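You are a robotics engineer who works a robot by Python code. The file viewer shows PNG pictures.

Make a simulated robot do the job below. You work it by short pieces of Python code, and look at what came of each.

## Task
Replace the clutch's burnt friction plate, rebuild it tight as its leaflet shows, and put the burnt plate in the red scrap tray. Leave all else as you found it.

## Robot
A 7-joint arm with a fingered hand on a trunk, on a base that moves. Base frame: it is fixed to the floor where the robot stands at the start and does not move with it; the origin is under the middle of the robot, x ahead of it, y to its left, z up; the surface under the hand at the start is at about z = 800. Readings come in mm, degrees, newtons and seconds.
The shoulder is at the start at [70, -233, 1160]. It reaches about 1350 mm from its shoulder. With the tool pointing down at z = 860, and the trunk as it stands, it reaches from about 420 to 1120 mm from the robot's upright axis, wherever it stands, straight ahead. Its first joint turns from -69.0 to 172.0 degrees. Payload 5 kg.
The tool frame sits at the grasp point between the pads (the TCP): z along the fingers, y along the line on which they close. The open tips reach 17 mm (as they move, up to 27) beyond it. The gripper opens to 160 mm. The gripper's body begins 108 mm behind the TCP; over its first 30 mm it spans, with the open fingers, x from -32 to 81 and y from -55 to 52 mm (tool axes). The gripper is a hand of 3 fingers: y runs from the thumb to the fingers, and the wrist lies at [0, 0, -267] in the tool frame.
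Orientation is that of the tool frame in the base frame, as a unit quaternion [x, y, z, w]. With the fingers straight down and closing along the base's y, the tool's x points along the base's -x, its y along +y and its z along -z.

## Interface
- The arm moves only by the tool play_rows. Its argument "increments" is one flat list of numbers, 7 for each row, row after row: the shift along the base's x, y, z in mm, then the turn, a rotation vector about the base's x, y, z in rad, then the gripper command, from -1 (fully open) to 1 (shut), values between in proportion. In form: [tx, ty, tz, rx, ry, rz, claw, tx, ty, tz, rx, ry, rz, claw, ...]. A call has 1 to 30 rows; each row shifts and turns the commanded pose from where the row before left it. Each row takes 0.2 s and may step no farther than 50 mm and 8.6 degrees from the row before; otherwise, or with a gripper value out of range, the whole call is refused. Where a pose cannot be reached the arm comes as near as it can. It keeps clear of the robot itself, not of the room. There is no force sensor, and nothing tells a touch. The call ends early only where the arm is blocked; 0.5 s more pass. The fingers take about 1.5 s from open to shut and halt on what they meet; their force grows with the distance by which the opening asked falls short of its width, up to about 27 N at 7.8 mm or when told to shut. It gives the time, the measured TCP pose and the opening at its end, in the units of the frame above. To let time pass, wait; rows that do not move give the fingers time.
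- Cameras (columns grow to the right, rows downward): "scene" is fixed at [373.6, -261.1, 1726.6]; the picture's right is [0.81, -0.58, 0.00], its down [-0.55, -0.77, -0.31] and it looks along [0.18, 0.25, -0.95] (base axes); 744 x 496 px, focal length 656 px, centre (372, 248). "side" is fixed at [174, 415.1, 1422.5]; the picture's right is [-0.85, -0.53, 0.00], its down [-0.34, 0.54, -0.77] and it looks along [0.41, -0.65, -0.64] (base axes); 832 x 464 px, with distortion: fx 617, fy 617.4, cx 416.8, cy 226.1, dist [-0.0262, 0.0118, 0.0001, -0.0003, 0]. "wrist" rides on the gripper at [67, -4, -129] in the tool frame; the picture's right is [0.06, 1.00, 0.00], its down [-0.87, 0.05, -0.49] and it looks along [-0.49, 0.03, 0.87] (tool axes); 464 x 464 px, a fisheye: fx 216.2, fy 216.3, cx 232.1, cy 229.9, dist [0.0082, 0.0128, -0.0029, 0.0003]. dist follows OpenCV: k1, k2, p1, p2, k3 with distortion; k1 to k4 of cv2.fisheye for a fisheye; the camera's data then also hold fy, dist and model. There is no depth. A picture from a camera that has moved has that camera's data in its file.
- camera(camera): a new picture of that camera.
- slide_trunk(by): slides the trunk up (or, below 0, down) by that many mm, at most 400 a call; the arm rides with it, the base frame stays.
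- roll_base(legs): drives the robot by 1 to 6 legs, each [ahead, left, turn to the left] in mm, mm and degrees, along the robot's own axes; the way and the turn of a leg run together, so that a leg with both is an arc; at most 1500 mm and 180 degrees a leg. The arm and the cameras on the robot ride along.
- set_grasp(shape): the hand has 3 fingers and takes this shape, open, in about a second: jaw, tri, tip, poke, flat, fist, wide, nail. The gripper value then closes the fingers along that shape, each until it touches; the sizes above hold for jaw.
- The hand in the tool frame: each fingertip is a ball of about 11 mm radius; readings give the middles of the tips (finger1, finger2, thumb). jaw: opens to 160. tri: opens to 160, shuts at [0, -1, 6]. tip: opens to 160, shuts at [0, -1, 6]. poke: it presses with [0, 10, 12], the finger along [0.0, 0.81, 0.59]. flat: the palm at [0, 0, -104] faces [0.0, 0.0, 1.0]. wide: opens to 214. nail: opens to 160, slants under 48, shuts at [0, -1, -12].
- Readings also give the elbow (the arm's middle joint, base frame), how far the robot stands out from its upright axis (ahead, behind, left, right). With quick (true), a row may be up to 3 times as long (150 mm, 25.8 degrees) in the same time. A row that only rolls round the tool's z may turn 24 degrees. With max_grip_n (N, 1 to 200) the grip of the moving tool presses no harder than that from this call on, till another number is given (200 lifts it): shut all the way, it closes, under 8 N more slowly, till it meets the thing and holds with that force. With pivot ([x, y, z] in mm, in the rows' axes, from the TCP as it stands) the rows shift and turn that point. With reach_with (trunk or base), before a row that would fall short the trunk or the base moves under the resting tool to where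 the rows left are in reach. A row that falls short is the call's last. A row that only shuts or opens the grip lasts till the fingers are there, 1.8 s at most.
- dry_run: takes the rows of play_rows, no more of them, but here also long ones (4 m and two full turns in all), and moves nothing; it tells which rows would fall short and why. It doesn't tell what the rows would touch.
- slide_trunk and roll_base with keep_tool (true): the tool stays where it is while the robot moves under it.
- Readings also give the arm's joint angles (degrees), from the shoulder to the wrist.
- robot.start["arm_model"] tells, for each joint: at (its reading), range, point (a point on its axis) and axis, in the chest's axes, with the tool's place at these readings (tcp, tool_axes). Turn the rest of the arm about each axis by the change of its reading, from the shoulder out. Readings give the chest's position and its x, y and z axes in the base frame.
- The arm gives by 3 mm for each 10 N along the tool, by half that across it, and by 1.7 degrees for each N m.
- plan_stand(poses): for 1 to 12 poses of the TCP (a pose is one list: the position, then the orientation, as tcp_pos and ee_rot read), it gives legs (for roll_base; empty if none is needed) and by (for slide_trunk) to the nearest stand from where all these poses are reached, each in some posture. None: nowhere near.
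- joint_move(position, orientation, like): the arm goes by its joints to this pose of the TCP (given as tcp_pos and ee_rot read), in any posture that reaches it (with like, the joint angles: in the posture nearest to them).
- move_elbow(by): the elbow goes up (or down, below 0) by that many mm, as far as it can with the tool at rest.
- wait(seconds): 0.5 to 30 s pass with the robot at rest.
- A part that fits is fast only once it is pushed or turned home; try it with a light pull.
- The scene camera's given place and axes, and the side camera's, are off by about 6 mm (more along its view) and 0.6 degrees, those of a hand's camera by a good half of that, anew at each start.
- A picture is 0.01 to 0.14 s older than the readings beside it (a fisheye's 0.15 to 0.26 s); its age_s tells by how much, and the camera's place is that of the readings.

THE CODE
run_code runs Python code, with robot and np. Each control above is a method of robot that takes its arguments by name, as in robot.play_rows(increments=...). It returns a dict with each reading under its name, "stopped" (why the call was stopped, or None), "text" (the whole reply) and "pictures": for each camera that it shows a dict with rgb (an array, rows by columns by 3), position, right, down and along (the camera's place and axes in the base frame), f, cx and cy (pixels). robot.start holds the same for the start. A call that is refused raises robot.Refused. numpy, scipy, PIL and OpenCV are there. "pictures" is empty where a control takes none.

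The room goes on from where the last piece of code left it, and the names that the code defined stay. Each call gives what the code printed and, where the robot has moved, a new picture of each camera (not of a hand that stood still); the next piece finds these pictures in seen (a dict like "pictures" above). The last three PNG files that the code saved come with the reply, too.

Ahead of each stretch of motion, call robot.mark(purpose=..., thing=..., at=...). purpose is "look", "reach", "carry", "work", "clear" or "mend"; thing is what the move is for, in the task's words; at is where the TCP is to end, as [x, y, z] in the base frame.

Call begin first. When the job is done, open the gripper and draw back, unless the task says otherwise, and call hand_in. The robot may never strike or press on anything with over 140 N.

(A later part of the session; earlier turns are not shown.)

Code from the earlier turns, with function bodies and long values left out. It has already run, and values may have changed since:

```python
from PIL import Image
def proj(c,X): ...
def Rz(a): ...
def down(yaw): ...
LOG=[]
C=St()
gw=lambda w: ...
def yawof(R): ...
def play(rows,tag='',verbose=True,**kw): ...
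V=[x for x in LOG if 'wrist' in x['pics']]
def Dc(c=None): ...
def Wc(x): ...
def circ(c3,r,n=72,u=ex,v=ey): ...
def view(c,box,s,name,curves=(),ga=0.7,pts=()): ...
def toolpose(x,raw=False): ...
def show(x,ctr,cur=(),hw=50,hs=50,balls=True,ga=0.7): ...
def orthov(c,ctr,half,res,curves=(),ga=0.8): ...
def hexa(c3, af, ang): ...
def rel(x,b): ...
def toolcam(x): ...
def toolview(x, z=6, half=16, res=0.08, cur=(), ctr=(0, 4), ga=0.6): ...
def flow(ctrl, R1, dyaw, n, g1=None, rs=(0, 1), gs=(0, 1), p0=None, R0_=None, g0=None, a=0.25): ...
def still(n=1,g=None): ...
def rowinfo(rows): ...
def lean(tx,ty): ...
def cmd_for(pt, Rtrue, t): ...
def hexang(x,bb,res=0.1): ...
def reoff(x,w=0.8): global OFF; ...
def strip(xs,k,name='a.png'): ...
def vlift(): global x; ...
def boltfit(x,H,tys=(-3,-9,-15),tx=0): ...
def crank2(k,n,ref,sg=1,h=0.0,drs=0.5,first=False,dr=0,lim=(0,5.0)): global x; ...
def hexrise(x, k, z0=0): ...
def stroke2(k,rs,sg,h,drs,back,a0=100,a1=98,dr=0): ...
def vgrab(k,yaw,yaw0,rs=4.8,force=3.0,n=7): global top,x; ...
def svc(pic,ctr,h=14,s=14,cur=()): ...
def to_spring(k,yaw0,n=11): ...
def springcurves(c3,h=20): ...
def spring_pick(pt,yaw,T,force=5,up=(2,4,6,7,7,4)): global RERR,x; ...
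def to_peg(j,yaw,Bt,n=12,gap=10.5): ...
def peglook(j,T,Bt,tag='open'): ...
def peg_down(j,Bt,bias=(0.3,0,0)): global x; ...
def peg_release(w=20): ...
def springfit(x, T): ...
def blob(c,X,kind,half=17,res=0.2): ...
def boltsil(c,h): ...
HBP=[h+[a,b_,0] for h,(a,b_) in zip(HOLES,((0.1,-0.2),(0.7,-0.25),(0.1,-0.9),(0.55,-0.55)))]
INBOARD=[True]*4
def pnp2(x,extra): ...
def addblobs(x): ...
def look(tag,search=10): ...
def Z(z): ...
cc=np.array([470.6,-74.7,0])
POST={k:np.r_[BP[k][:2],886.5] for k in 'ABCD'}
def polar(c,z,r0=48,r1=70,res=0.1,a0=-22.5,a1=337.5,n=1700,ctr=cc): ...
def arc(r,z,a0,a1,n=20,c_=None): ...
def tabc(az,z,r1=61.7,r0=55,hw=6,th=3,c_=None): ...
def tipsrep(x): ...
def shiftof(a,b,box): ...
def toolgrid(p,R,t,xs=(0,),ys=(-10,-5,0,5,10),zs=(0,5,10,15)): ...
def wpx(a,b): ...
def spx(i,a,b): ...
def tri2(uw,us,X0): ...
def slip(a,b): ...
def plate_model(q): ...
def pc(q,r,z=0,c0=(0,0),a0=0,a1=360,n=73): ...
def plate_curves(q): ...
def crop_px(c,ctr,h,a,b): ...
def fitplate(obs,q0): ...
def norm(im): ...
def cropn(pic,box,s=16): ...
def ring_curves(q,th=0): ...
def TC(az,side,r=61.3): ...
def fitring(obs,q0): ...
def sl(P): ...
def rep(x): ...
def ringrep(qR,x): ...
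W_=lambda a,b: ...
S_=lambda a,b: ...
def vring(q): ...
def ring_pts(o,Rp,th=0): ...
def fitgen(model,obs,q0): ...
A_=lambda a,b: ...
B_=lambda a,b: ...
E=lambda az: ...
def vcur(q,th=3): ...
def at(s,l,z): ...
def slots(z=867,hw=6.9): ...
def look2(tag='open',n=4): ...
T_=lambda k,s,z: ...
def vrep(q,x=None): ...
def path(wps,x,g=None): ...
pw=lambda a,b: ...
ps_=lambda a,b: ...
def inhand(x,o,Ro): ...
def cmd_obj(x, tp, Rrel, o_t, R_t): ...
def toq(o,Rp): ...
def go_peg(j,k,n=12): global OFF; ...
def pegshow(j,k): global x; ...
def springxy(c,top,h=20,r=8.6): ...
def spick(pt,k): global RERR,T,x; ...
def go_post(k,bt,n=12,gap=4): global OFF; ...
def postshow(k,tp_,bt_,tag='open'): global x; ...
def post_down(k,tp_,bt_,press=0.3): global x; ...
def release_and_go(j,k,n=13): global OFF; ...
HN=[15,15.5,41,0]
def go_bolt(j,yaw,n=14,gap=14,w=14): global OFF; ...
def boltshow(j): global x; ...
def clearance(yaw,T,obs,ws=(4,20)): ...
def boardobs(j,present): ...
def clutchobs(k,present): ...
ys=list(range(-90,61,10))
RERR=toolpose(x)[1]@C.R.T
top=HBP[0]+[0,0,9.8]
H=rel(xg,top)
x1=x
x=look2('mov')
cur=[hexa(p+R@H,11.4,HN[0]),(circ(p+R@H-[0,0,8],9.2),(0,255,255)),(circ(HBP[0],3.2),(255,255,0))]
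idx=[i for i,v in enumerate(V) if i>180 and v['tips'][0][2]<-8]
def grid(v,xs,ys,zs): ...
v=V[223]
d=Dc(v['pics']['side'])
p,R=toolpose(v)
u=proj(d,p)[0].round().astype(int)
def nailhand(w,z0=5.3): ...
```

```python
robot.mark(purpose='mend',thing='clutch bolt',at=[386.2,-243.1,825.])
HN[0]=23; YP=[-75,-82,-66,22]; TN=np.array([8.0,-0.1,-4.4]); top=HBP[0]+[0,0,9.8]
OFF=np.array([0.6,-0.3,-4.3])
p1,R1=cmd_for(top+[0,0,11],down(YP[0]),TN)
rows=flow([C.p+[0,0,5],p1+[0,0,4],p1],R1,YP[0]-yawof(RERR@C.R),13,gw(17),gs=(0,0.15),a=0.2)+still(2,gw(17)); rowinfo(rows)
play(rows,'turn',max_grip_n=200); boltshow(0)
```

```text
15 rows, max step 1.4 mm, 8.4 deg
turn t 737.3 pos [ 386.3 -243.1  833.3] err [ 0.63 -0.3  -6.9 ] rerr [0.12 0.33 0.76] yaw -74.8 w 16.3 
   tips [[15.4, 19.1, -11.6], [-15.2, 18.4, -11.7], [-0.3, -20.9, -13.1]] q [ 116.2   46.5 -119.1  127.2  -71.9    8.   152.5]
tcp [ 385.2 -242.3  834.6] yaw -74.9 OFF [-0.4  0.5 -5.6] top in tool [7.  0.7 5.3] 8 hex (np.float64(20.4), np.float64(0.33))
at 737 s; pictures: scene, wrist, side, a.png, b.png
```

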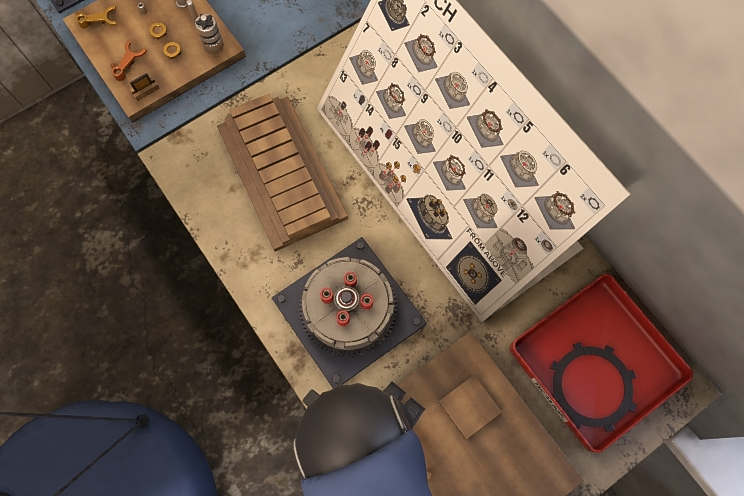

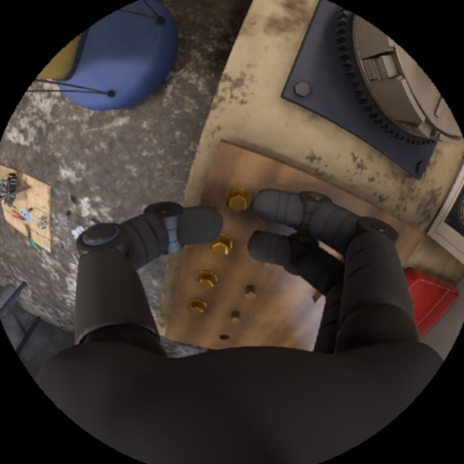

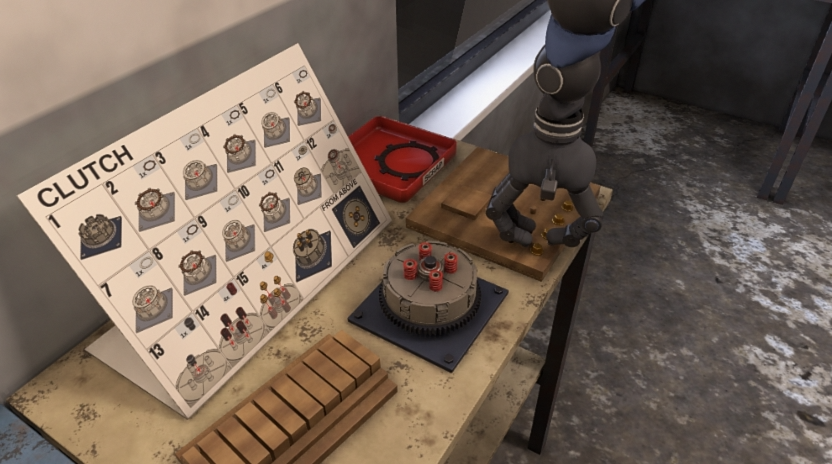

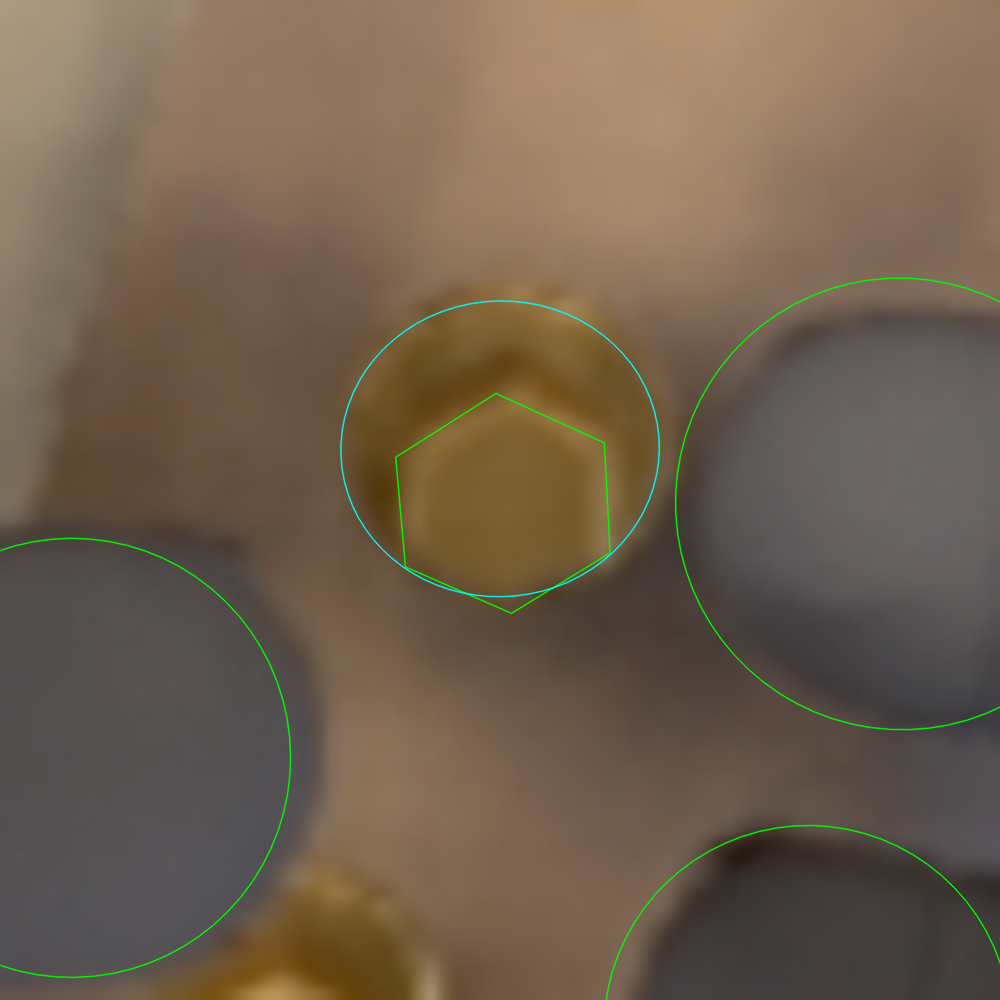

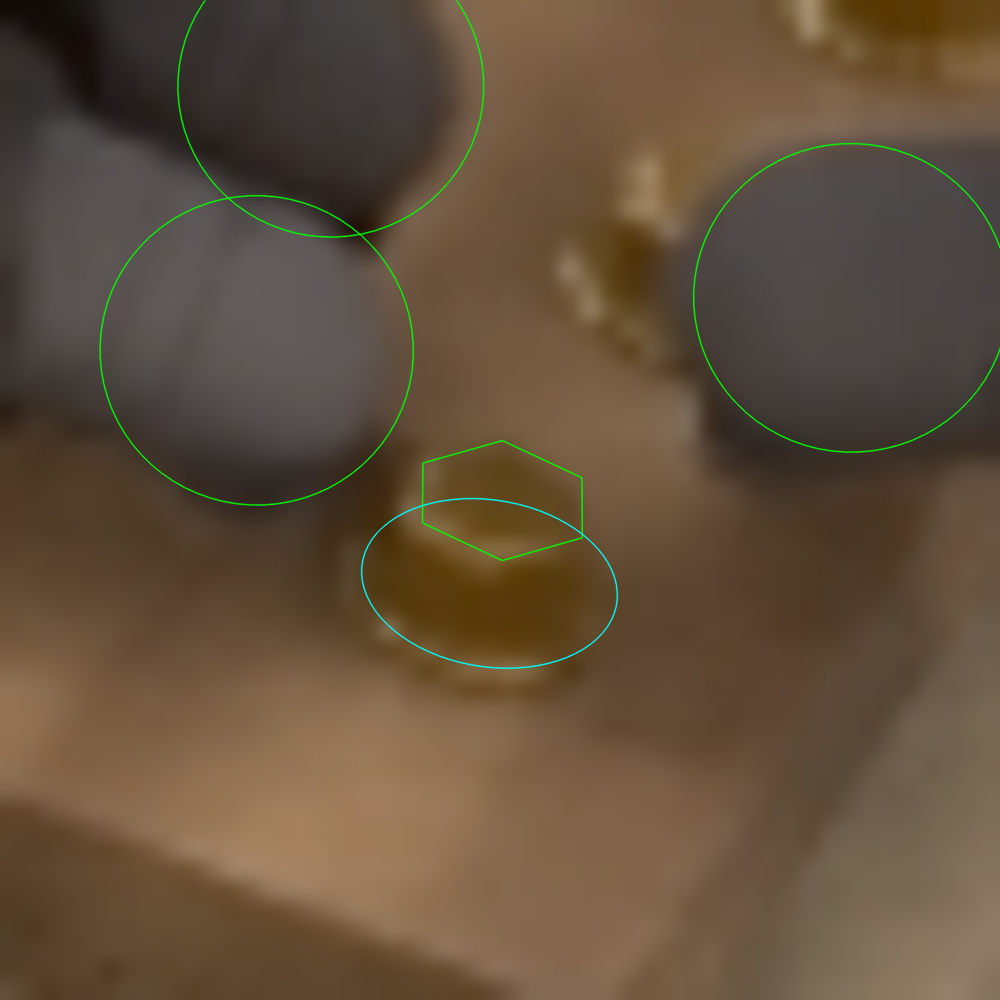

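```python
reoff(x,0.8); RERR=toolpose(x)[1]@C.R.T; R=toolpose(x)[1]
top=HBP[0]+[0,0,9.8]+R@[0.4,0.4,0]
p1,R1=cmd_for(top,down(YP[0]-1),TN)
play(flow([p1*[1,1,0]+[0,0,C.p[2]-4],p1],R1,0,3,gw(12),a=0.35)+still(2,gw(12)),'down',verbose=False)
xd=look2('mov'); print('load',(toolpose(xd)[0]-C.p-OFF).round(1),'pos',(xd['pos']-C.p).round(1),'rel',rel(xd,top).round(1),xd['tips'].round(1).tolist()); x=xd
show(x,top,[hexa(top,11.4,HN[0]-3),(circ(top-[0,0,8],9.2),(0,255,255))],hw=40,hs=25,balls=False)
```

```text
load [-0.1 -0.4  0.7] pos [ 1.1 -0.4 -6.4] rel [ 8.3  0.1 -3.7] [[14.8, 14.7, -12.9], [-14.6, 15.3, -13.0], [0.4, -15.5, -14.1]]
at 738 s; pictures: scene, wrist, side, a.png, b.png
```

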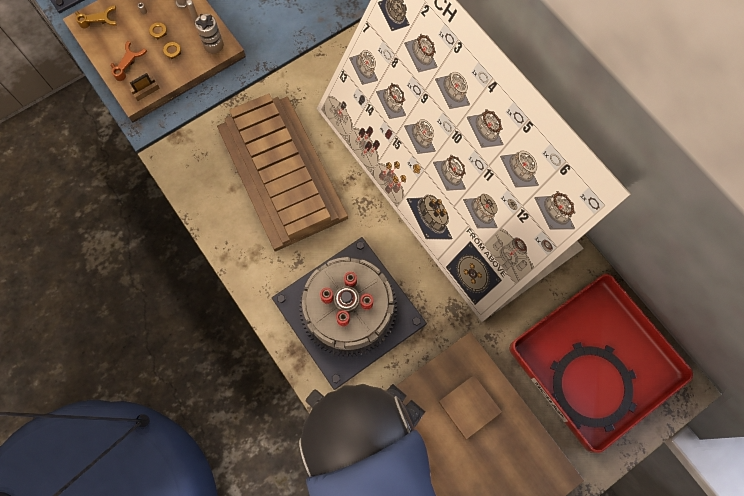

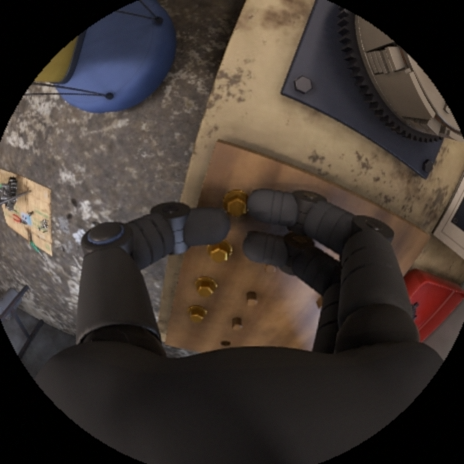

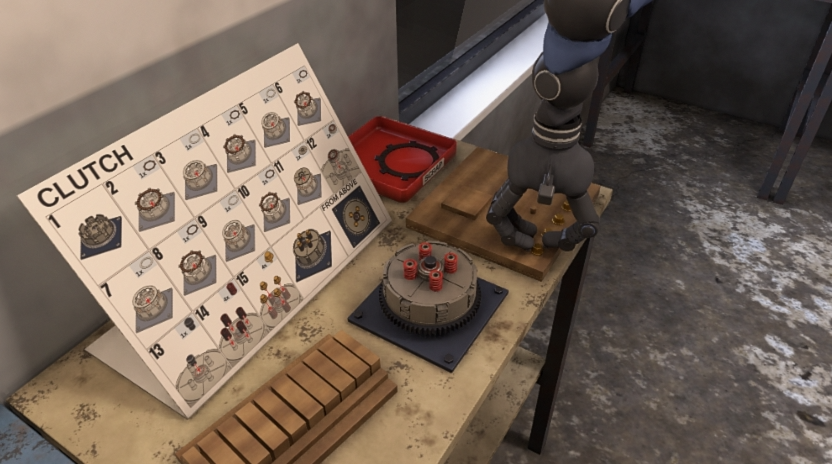

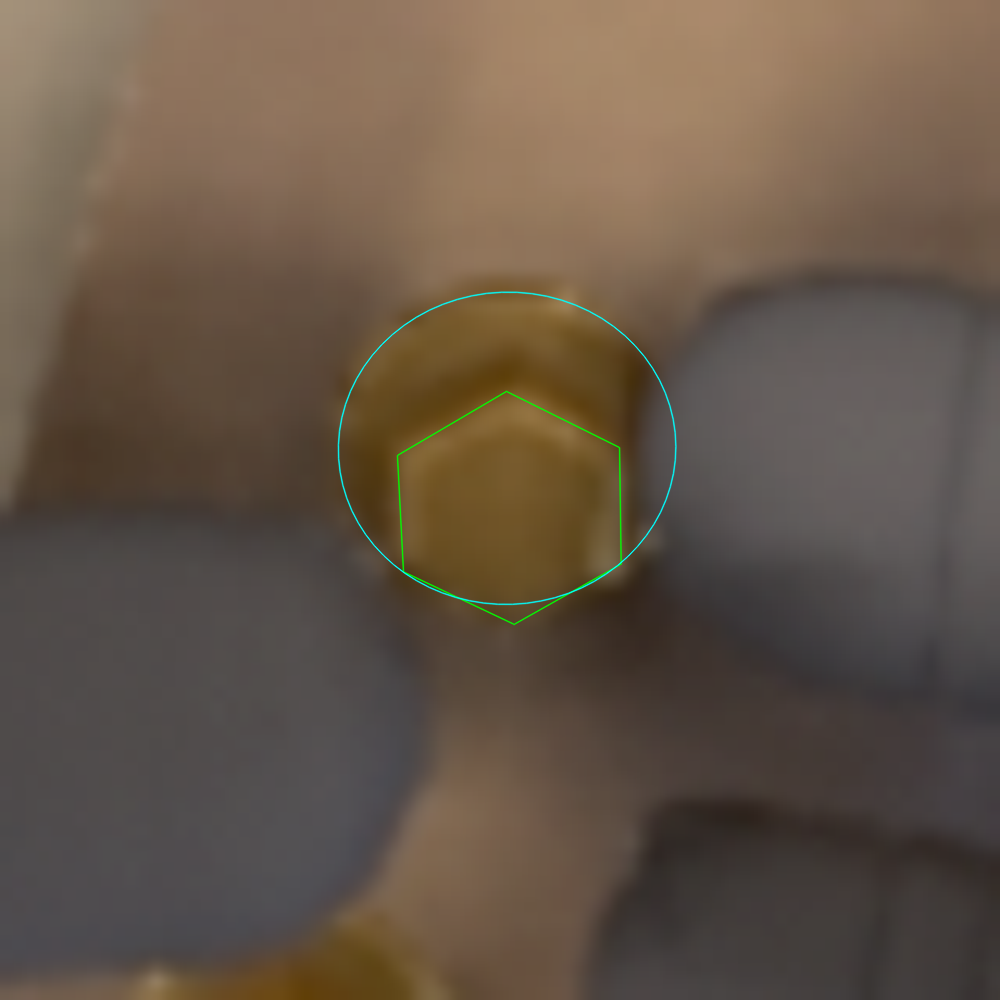

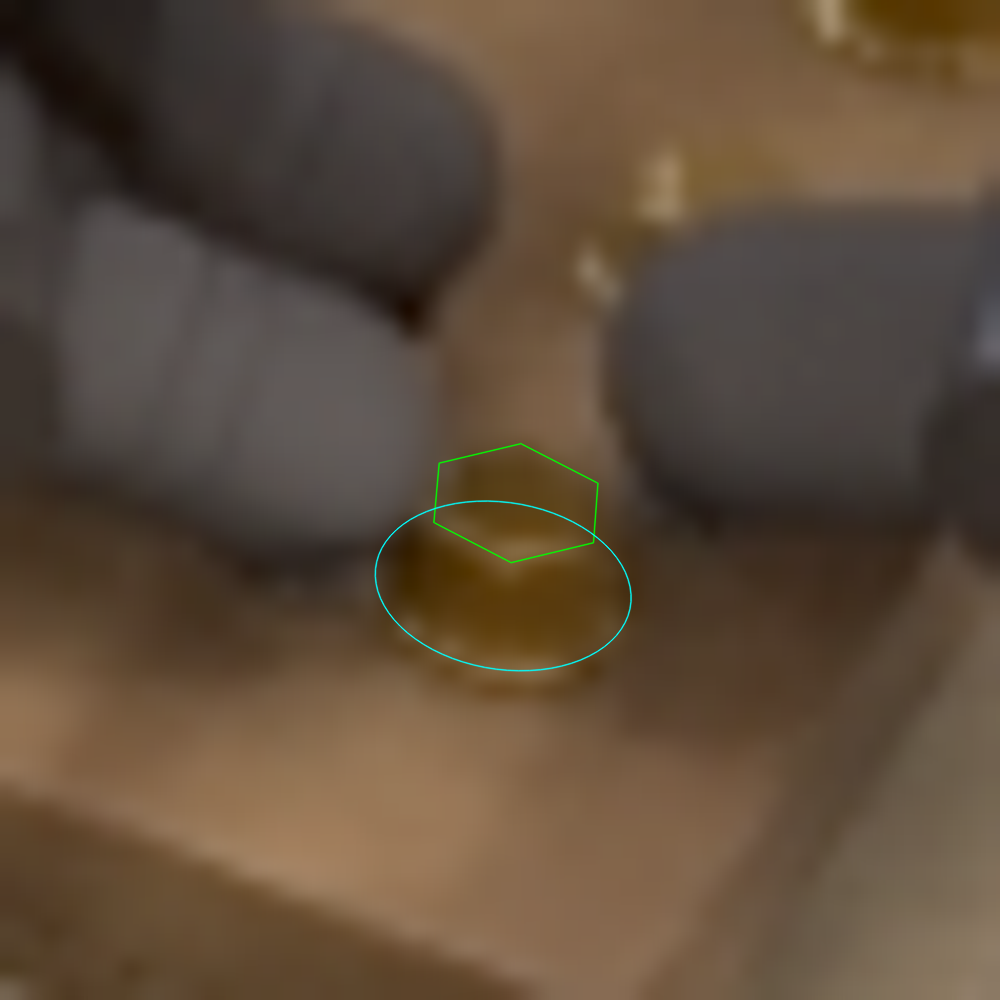

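```python
play([[0,0,-1.2,0,0,0,gw(12)]]+still(4,gw(0.5)),'shut',max_grip_n=5); xg=look2('mov'); print('rel',rel(xg,top).round(1),'load',(toolpose(xg)[0]-C.p-OFF).round(1))
H=rel(xg,top)
robot.mark(purpose='carry',thing='clutch bolt',at=[454.,-63.,897.])
play([[0,0,dz,0,0,0,gw(0.5)] for dz in (1.5,2,2.5)]+still(2),'up'); x=look2('mov'); p,R=toolpose(x); print(p.round(1),(p-C.p).round(1))
cur=[hexa(p+R@H,11.4,HN[0]-3),(circ(p+R@H-[0,0,8],9.2),(0,255,255)),(circ(HBP[0],3.2),(255,255,0))]
show(x,p+R@H,cur,hw=40,hs=25,balls=False)
Image.fromarray(np.hstack([toolview(xg,H[2],20,0.06,ctr=(6,0)),toolview(x,H[2],20,0.06,ctr=(6,0))])).save('c.png')
```

```text
shut t 739.8 pos [ 387.7 -243.1  823.2] err [ 1.05 -0.14 -5.81] rerr [0.13 0.23 0.89] yaw -75.8 w 2.6 
   tips [[15.2, 12.9, -11.4], [-15.1, 9.1, -13.2], [-0.4, -14.2, -12.7]] q [ 115.2   46.6 -119.3  126.8  -71.6    7.2  153. ]
rel [ 8.5  0.2 -5.2] load [-0.2 -0.6  0.4]
up t 740.9 pos [ 388.3 -244.8  829.1] err [ 1.65 -1.84 -5.91] rerr [0.13 0.23 0.89] yaw -75.8 w 2.6 
   tips [[15.2, 12.9, -11.4], [-15.1, 9.1, -13.2], [-0.4, -14.2, -12.7]] q [ 115.5   46.7 -119.   126.9  -71.9    7.8  153. ]
[ 386.6 -242.8  828.5] [-0.   0.1 -6.5]
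at 741 s; pictures: scene, wrist, side, a.png, b.png, c.png
```

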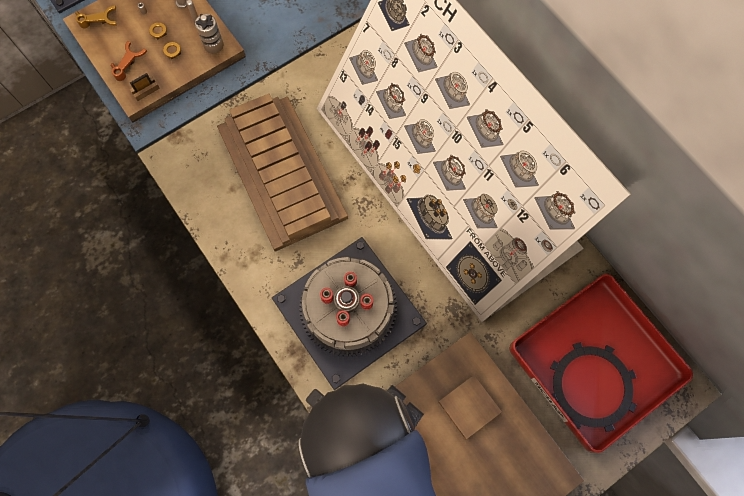

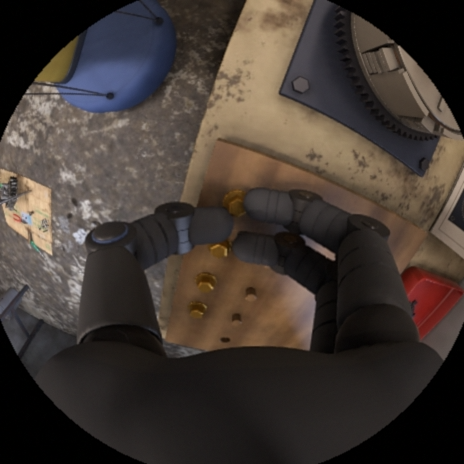

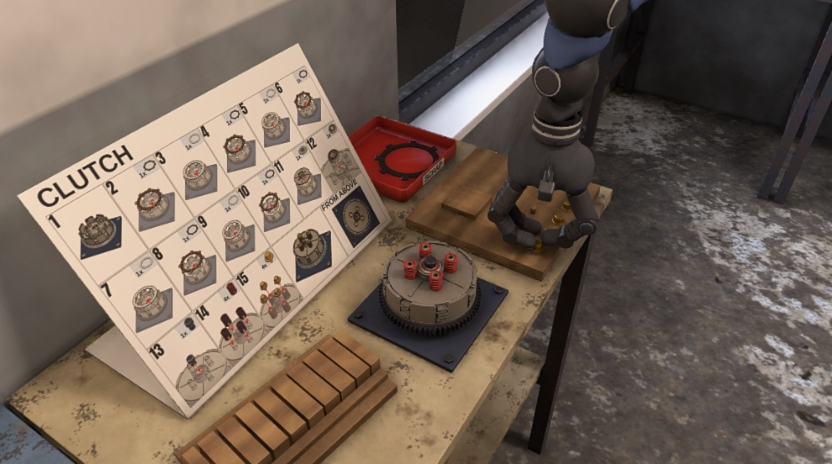

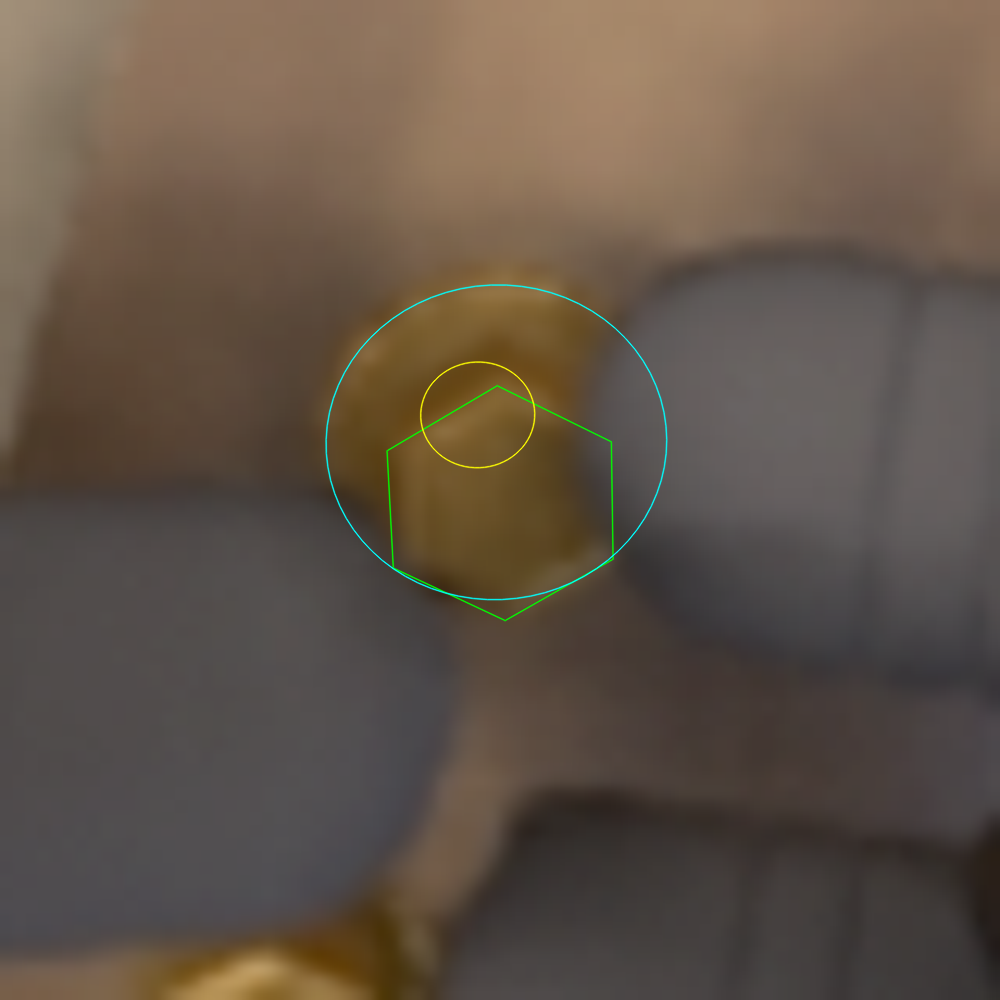

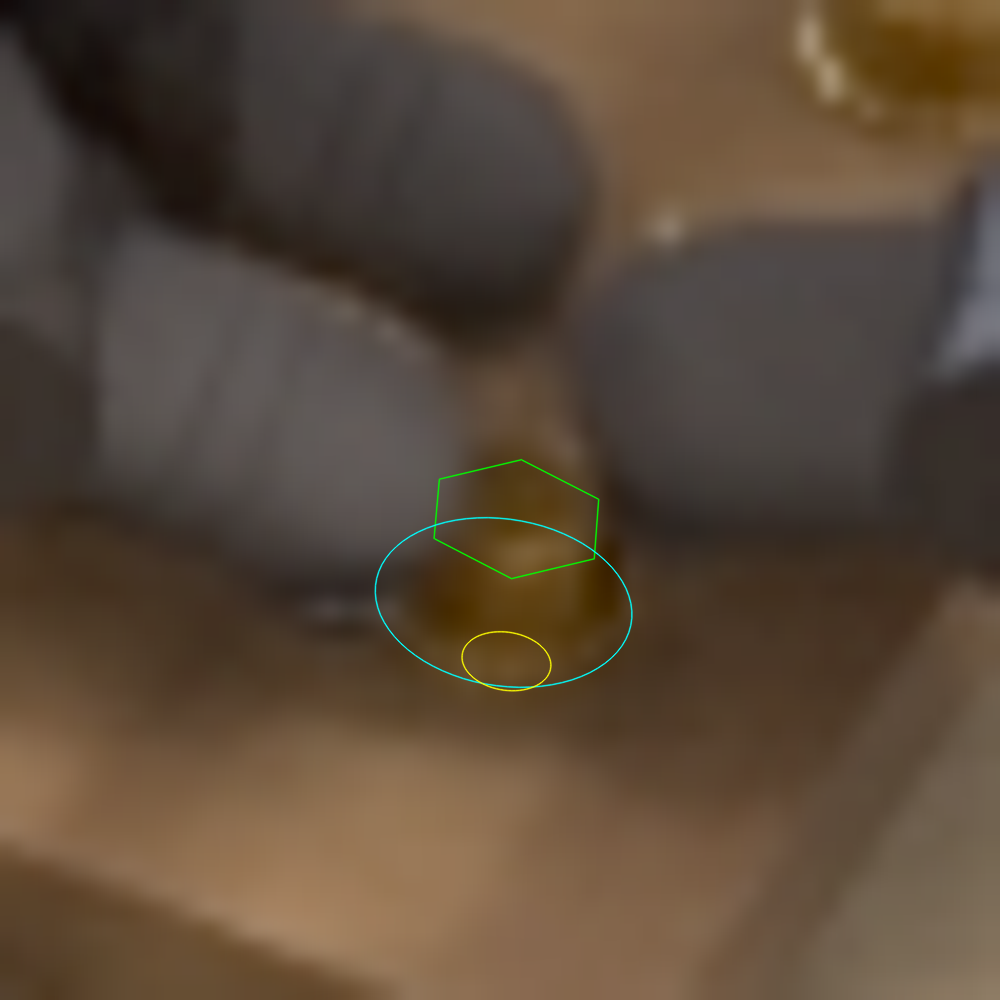

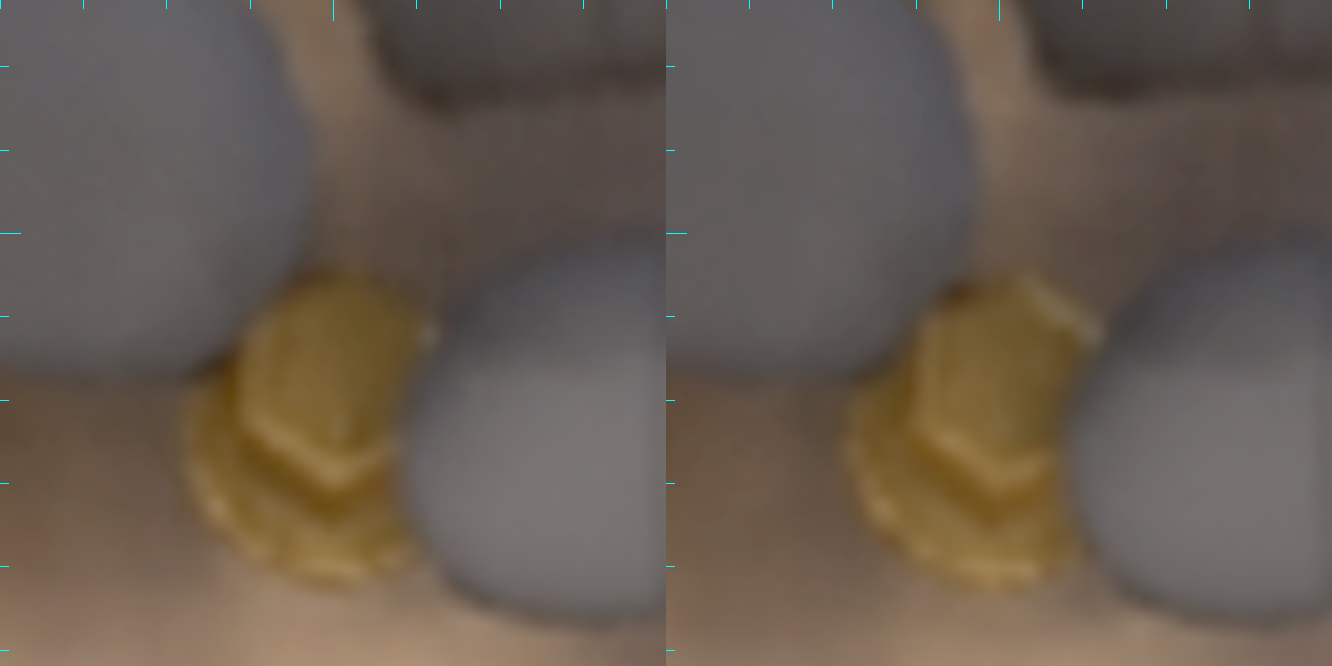

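```python
x1=x
play([[0,0,dz,0,0,0,gw(0.5)] for dz in (2,3,3.5,2.5)]+still(2),'up'); x=look2('mov'); p,R=toolpose(x); print(p.round(1),(p-C.p).round(1))
cur=[hexa(p+R@H,11.4,HN[0]-3),(circ(p+R@H-[0,0,8],9.2),(0,255,255)),(circ(p+R@H-[0,0,20],2.8),(255,0,255)),(circ(HBP[0],3.2),(255,255,0))]
show(x,p+R@H,cur,hw=40,hs=25,balls=False)
Image.fromarray(np.hstack([toolview(x1,H[2],20,0.06,ctr=(6,0)),toolview(x,H[2],20,0.06,ctr=(6,0))])).save('c.png')
```

```text
up t 742.2 pos [ 387.4 -243.2  838.4] err [ 0.75 -0.24 -7.61] rerr [0.13 0.23 0.89] yaw -75.8 w 2.6 
   tips [[15.2, 12.9, -11.4], [-15.1, 9.1, -13.2], [-0.4, -14.2, -12.7]] q [ 116.3   46.8 -118.4  127.1  -72.5    8.7  153.2]
[ 385.9 -242.8  839.8] [-0.7  0.1 -6.2]
at 742 s; pictures: scene, wrist, side, a.png, b.png, c.png
```

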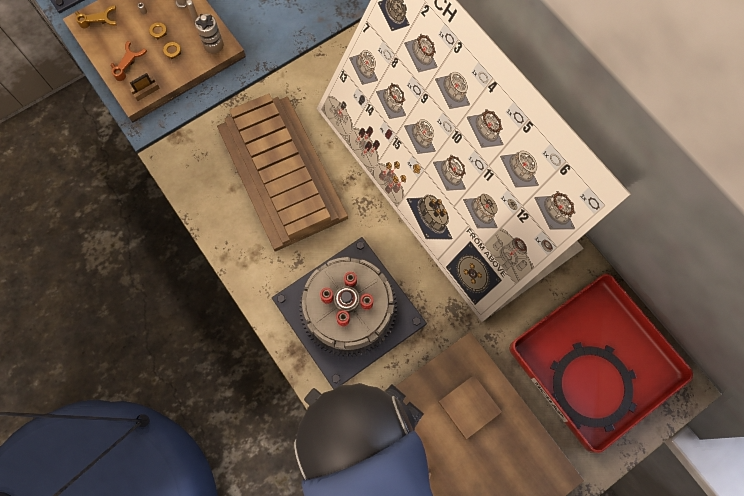

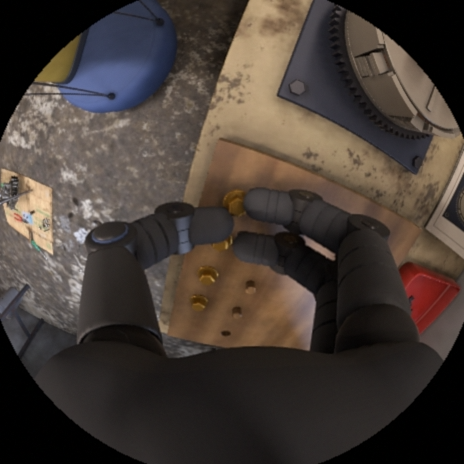

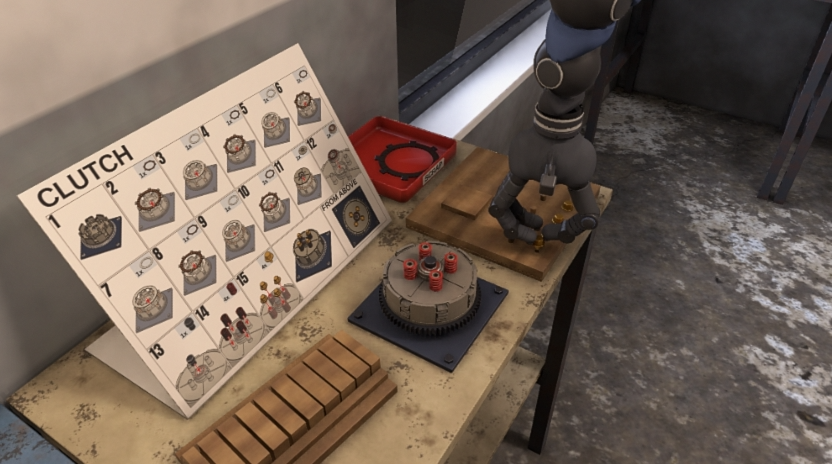

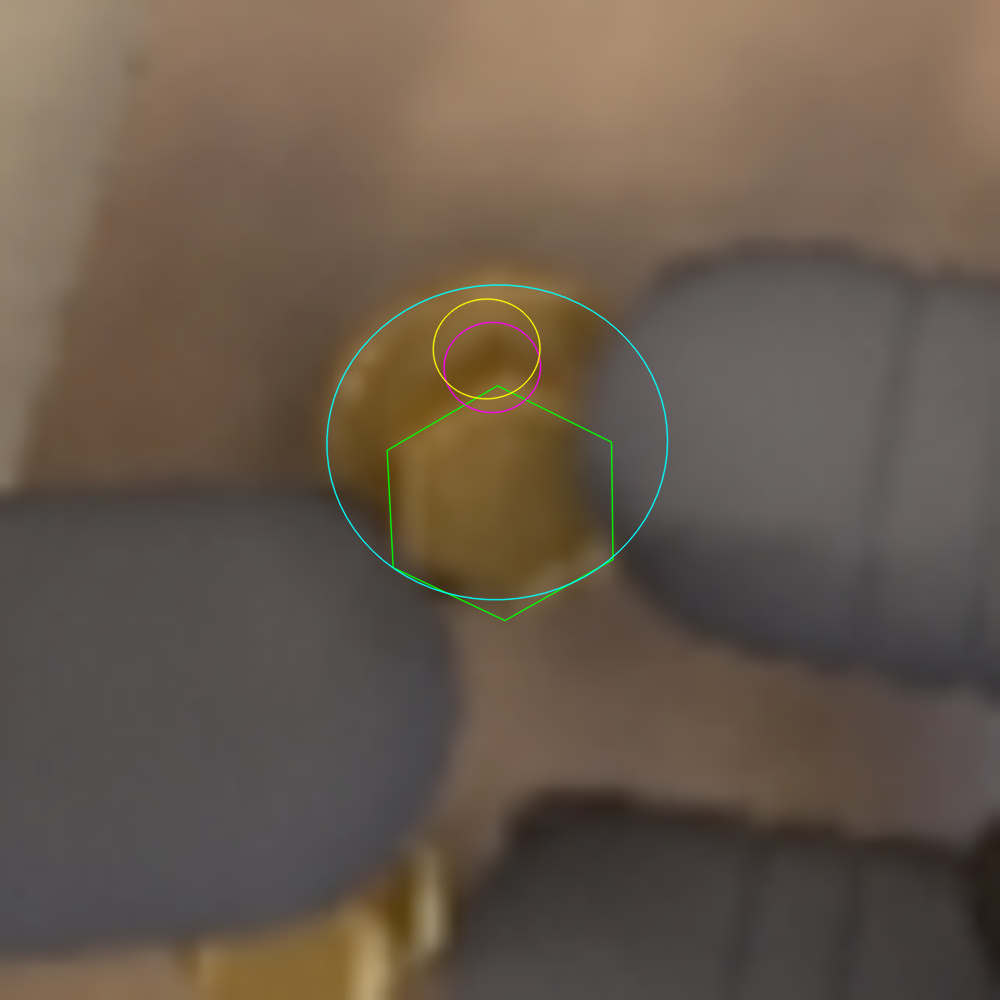

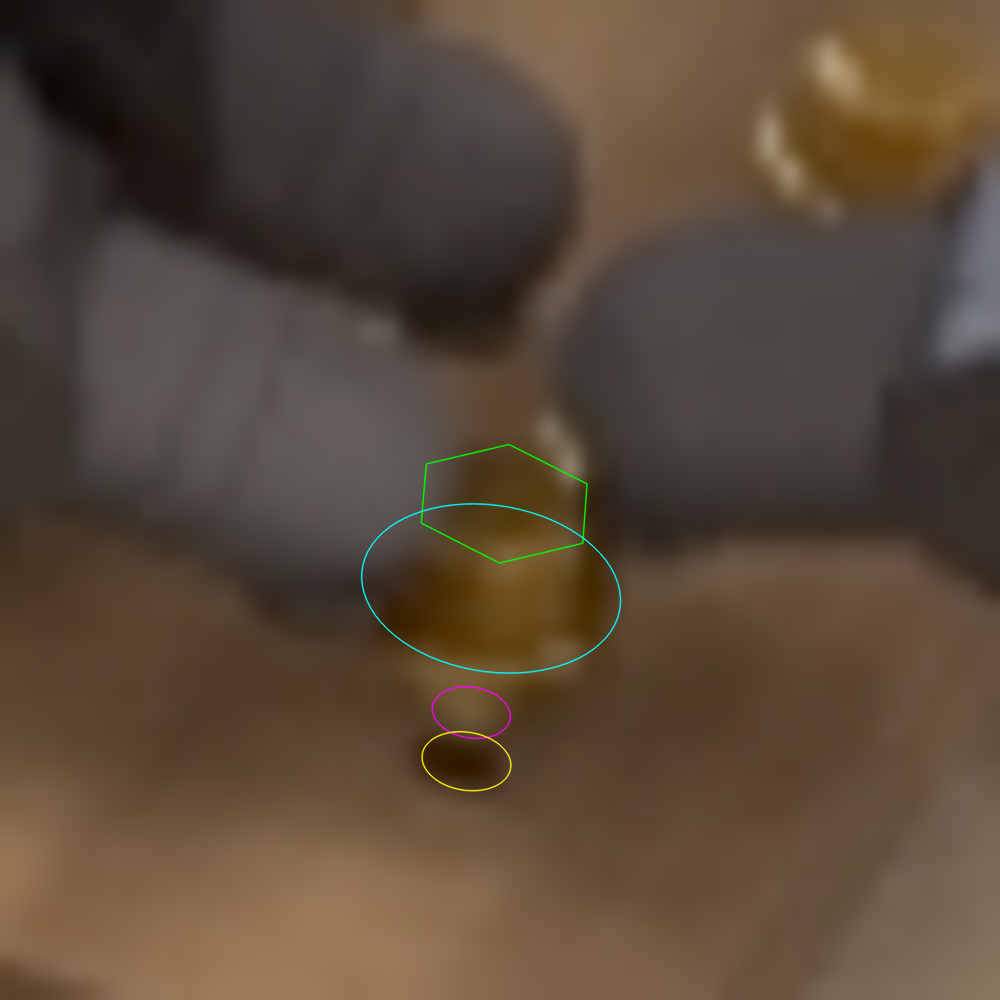

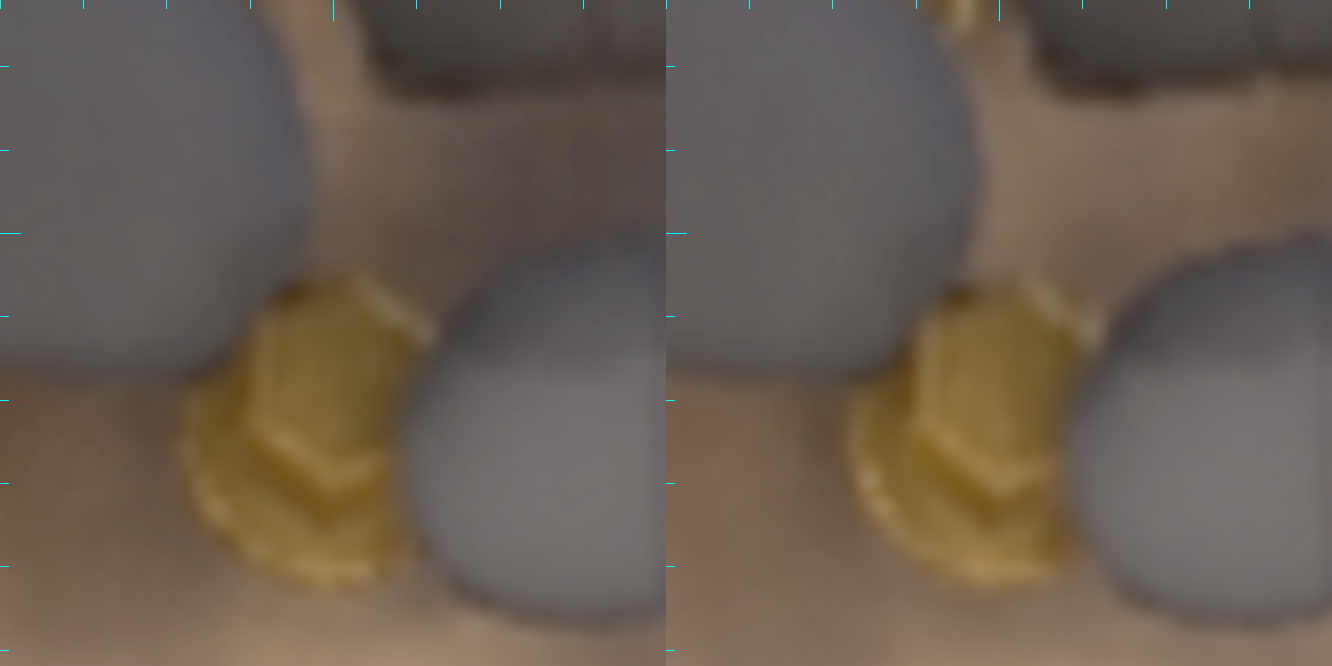

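```python
INBOARD[0]=False; xh=x
def bore(c,P,res=0.1,half=5.5):
    im=orthov(c,P,half,res,[],1.0).astype(float); n=len(im); v,u=np.mgrid[:n,:n]; X=half-(v+.0)*res; Y=half-(u+.0)*res
    L=im[...,2]+0.5*im[...,1]; m=np.zeros(2)
    for it in range(4):
        r=np.hypot(X-m[0],Y-m[1]); lo=np.percentile(L[r<2.0],50); ann=L[(r>3.7)&(r<4.4)]; hi=np.percentile(ann,50)
        if hi<1.35*lo: return None
        w=np.clip(((lo+hi)/2+0.15*(hi-lo)-L)/(0.3*(hi-lo)),0,1)*(r<4.0); m=np.array([(w*X).sum(),(w*Y).sum()])/w.sum()
    rad=np.sqrt(w.sum()*res*res/np.pi)
    if np.percentile(ann,12)<lo+0.45*(hi-lo) or not 2.2<rad<3.6 or np.hypot(*m)>2: return None
    return np.r_[P[:2]+m,P[2]],rad
rowsB=[]
for i in list(range(216,len(V))):
    v=V[i]
    if v['pos'][1]<-170 or v['pos'][1]>0: continue
    c=Wc(v); o={}
    for k in 'ABCD':
        b=bore(c,np.r_[POST[k][:2],886.8])
        if b is not None: o[k]=b
    if len(o)>=2:
        rowsB.append((i,o)); print(i,round(yawof(toolpose(v)[1])),len(v['obs']),{k:((b[0][:2]-POST[k][:2]).round(2).tolist(),round(float(b[1]),1)) for k,b in o.items()})
```

```text
216 22 53 {'B': ([-0.5, 0.42], 2.8), 'D': ([-0.38, 0.36], 2.8)}
217 22 54 {'B': ([-0.49, 0.44], 2.9), 'D': ([-0.44, 0.45], 2.8)}
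218 23 49 {'B': ([-0.4, 0.46], 2.8), 'D': ([-0.24, 0.72], 2.8)}
219 23 50 {'B': ([-0.57, 0.21], 2.9), 'D': ([-0.67, 0.36], 2.9)}
220 23 50 {'A': ([-0.41, 0.1], 2.4), 'D': ([-0.16, 0.15], 3.5)}
221 23 43 {'A': ([-0.53, 0.5], 2.9), 'B': ([-1.3, 0.75], 3.1), 'C': ([-0.08, -0.07], 3.0), 'D': ([-0.71, 0.34], 3.1)}
222 23 43 {'A': ([-0.2, 0.34], 2.9), 'B': ([-0.61, 0.09], 3.0), 'C': ([-0.14, -0.12], 3.0), 'D': ([-0.7, 0.22], 3.1)}
228 -65 35 {'B': ([-0.45, -0.52], 3.1), 'C': ([-0.08, -0.66], 2.9)}
229 -65 28 {'A': ([0.46, -0.3], 2.9), 'B': ([0.04, -0.46], 3.2), 'C': ([0.18, -0.77], 2.9), 'D': ([-0.33, 0.24], 3.1)}
230 -65 28 {'A': ([0.31, -0.53], 3.0), 'B': ([-0.01, -0.4], 3.1), 'C': ([0.21, -0.81], 2.9), 'D': ([-0.2, 0.0], 3.0)}
231 -66 43 {'A': ([0.27, -0.27], 2.8), 'B': ([-0.07, -0.28], 3.1), 'C': ([0.46, -0.65], 2.8), 'D': ([0.25, 0.09], 3.1)}
235 -66 33 {'A': ([0.1, -0.2], 3.0), 'B': ([-0.08, -0.14], 3.0), 'D': ([-0.15, -0.16], 3.1)}
236 -66 31 {'A': ([0.03, -0.27], 3.1), 'B': ([-0.14, -0.27], 3.1), 'C': ([0.35, -0.6], 2.9), 'D': ([-0.32, -0.21], 3.1)}
240 -24 56 {'A': ([-0.65, -0.04], 3.0), 'B': ([-0.72, 1.12], 2.8), 'C': ([0.06, -0.31], 2.7)}
241 -24 45 {'A': ([0.07, -0.06], 2.8), 'B': ([-0.59, -0.67], 2.8), 'C': ([0.1, -0.29], 2.6)}
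245 22 57 {'B': ([-0.62, -0.03], 2.8), 'C': ([-0.2, -0.33], 2.8), 'D': ([-0.56, 0.18], 2.9)}
246 22 54 {'A': ([-0.6, -0.01], 2.8), 'B': ([-0.59, 0.06], 3.0), 'C': ([-0.26, -0.06], 3.1), 'D': ([-0.52, 0.11], 3.0)}
250 66 35 {'A': ([-0.1, 0.19], 2.6), 'B': ([-0.35, 0.32], 2.7)}
251 66 28 {'A': ([0.01, 0.3], 2.6), 'B': ([-0.28, 0.21], 2.8), 'D': ([-0.53, 0.3], 2.9)}
at 742 s; pictures: none, as the robot has not moved
```

```python
from scipy.ndimage import map_coordinates, gaussian_filter
def chans(rgb):
    im=rgb.astype(float); return np.log(im[...,:2].mean(2)+5),np.clip(((im[...,1]-im[...,2])/(im[...,0]+3)-0.17)/0.2,0,1)
def smp(ch,c,P): uv=proj(c,P); return map_coordinates(ch,[uv[:,1],uv[:,0]],order=3)
def free(x,P,m=0.8):
    # which tool points the finger tips and links do not hide from the hand camera
    cp=toolcam(x)['position']; ok=np.ones(len(P),bool); dr=P-cp; dr/=np.linalg.norm(dr,axis=1)[:,None]
    for t,r_,s in zip(x['tips'],(9.9,9.9,12.2),(1,1,-1)):
        for l in (0,4,8,14):
            q=t+[0,s*l,-0.28*l]-cp; ok&=np.linalg.norm(q-(dr@q)[:,None]*dr,axis=1)>r_+m
    return ok
def boltmatch(xr,Hr,xn,z=None):
    cr,cn=toolcam(xr),toolcam(xn); Lr,Gr=chans(cr['rgb']); Ln,Gn=chans(cn['rgb']); z=Hr[2] if z is None else z
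    g_=np.mgrid[-11:11:0.35,-11:11:0.35].reshape(2,-1).T; r=np.hypot(*g_.T); out=[]
    for sel,dep,(A,B) in (((r<6.9)&(g_[:,0]>-3.5),0.3,(Lr,Ln)),((r>7.9)&(r<11)&(g_[:,0]>-1),8.6,(Gr,Gn))):
        Q=np.c_[g_[sel],np.full(sel.sum(),dep)]; H2=np.array([Hr[0],Hr[1],z]); ok=free(xr,Hr+Q)&free(xn,H2+Q,1.5); Q=Q[ok]
        a=smp(A,cr,Hr+Q); a=a-a.mean(); a/=np.linalg.norm(a); best=(-9,)
        def sc(dx,dy,an):
            b=smp(B,cn,H2+Q@Rz(an).T+[dx,dy,0]); b=b-b.mean(); return a@b/np.linalg.norm(b)
        for an in ((-12,-6,0,6,12) if dep<1 else (0,)):
            for dx in np.arange(-2,2.1,0.5):
                for dy in np.arange(-2,2.1,0.5): best=max(best,(sc(dx,dy,an),dx,dy,an))
        from scipy.optimize import minimize
        s=minimize(lambda v:-sc(v[0],v[1],v[2]*5*(dep<1)),[best[1],best[2],best[3]/5],method='Nelder-Mead',options=dict(initial_simplex=np.array([best[1],best[2],best[3]/5])+np.r_[np.zeros((1,3)),0.3*np.eye(3)],xatol=0.01,fatol=1e-5))
        out.append((s.x[:2],s.x[2]*5,-s.fun))
    Ht=np.r_[Hr[:2]+out[0][0],z]; ln=np.degrees((out[1][0]-out[0][0])/8.3)
    print('top',Ht.round(2),'flange shift',out[1][0].round(2),'spin %.1f'%out[0][1],'lean',ln.round(1),'scores %.2f %.2f'%(out[0][2],out[1][2]))
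    return Ht,ln
Hd=rel(xd,top); print(Hd)
for v in (xg,x1,xh): Ht,ln=boltmatch(xd,Hd,v,z=-5.2)
```

```text
[ 8.34  0.1  -3.71]
top [ 8.83  0.38 -5.2 ] flange shift [0.31 0.08] spin -8.7 lean [-1.3 -1.4] scores 0.90 0.97
top [ 9.21  0.67 -5.2 ] flange shift [ 0.63 -0.11] spin -9.6 lean [-1.7 -4.7] scores 0.82 0.98
top [ 9.29  0.71 -5.2 ] flange shift [ 0.45 -0.11] spin -9.5 lean [-3.5 -5. ] scores 0.81 0.96
at 742 s; pictures: none, as the robot has not moved
```

```python
PB={'A':POST['A']+[0.2,-0.3,0.3],'B':POST['B']+[-0.05,-0.3,0.3],'C':POST['C']+[0.3,-0.7,0.3],'D':POST['D']+[-0.15,0,0.3]}
def go_bore(k,Ht,ln,yaw,n=13,gap=3.0):
    global OFF
    OFF=np.array([1.7,-0.9,-4.2]); Q=lean(*ln); tip=Ht+Q@[0,0,20]; Rt=down(yaw)@Q.T
    p1,R1=cmd_for(PB[k]+[0,0,gap],Rt,tip)
    rows=flow([C.p+[0,5,70],(p1*0.8+C.p*0.2)*[1,1,0]+[0,0,p1[2]+36],p1+[0,0,24],p1],R1,yaw-yawof(RERR@C.R),n,rs=(0.1,0.9),a=0.35)+still(2)
    robot.mark(purpose='carry',thing='clutch bolt',at=list(map(float,p1+OFF-[0,0,gap+5.5])))
    rowinfo(rows); P=C.p+OFF+np.cumsum(np.array(rows)[:,:3],0)+Rt@tip; print(np.c_[np.linalg.norm(P[:,:2]-cc[:2],axis=1),P[:,2]].round(0).tolist()); return rows
def boreshow(k,Ht,ln,tag='open',free_='ABCD'):
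    global x
    x=look2(tag,6); p,R=toolpose(x); Q=lean(*ln); tip=p+R@(Ht+Q@[0,0,20]); c=Wc(x); d=Dc(x['pics']['side'])
    o={i:bore(c,PB[i]) for i in free_ if i!=k}; o={i:(b[0]-PB[i])[:2] for i,b in o.items() if b is not None}
    print('tcp',p.round(1),'OFF',(p-C.p).round(1),'pos',(x['pos']-C.p).round(1),'tip-bore',(tip-PB[k]).round(2),'axis',np.degrees((R@Q)[:2,2]).round(1),len(x['obs']),{i:v.round(2).tolist() for i,v in o.items()})
    W=lambda Y:(Ht+Y@Q.T)@R.T+p
    cu=[W(circ([0,0,0],6)),(W(circ([0,0,9.6],9.2)),(0,255,255)),(W(circ([0,0,20],2.8)),(255,0,255)),(circ(PB[k],3),(255,255,0))]
    u=proj(d,PB[k]+[0,0,7])[0].round().astype(int); box=(u[0]-13,u[1]-14,u[0]+13,u[1]+14)
    Image.fromarray(np.hstack([view(d,box,26,None,[],0.55),view(d,box,26,None,cu,0.55)])).save('b.png')
    Image.fromarray(np.hstack([toolview(xh,Ht[2],16,0.05,ctr=(8,0)),toolview(x,Ht[2],16,0.05,ctr=(8,0))])).save('a.png')
    return tip
Ht=np.array([9.25,0.7,-5.2]); ln=np.array([-3.0,-5.0])
rows=go_bore('D',Ht,ln,-76,14); play(rows,'bolt over D'); tip=boreshow('D',Ht,ln); boltmatch(xd,Hd,x,z=-5.2)
```

```text
16 rows, max step 22.4 mm, 0.6 deg
[[181.0, 830.0], [180.0, 837.0], [176.0, 847.0], [168.0, 861.0], [154.0, 876.0], [135.0, 888.0], [115.0, 898.0], [94.0, 905.0], [72.0, 909.0], [52.0, 910.0], [37.0, 906.0], [29.0, 899.0], [27.0, 892.0], [27.0, 890.0], [27.0, 890.0], [27.0, 890.0]]
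bolt over D t 745.5 pos [ 453.9 -100.6  903.8] err [ 2.15  0.93 -4.48] rerr [ 0.06 -0.14  0.9 ] yaw -75.8 w 2.6 
   tips [[15.2, 12.9, -11.4], [-15.1, 9.1, -13.2], [-0.4, -14.2, -12.7]] q [ 117.    34.2 -112.   119.7  -69.    11.8  160.7]
tcp [ 454.1 -101.   903.2] OFF [ 2.4  0.5 -5. ] pos [ 2.2  0.9 -4.5] tip-bore [0.77 1.47 2.17] axis [0.5 0.2] 36 {'A': [-0.1, -0.1], 'B': [-0.26, 0.04]}
top [ 9.41  1.06 -5.2 ] flange shift [0.32 0.18] spin -13.2 lean [-5.1 -5.4] scores 0.82 0.94
at 746 s; pictures: scene, wrist, side, b.png, a.png
```

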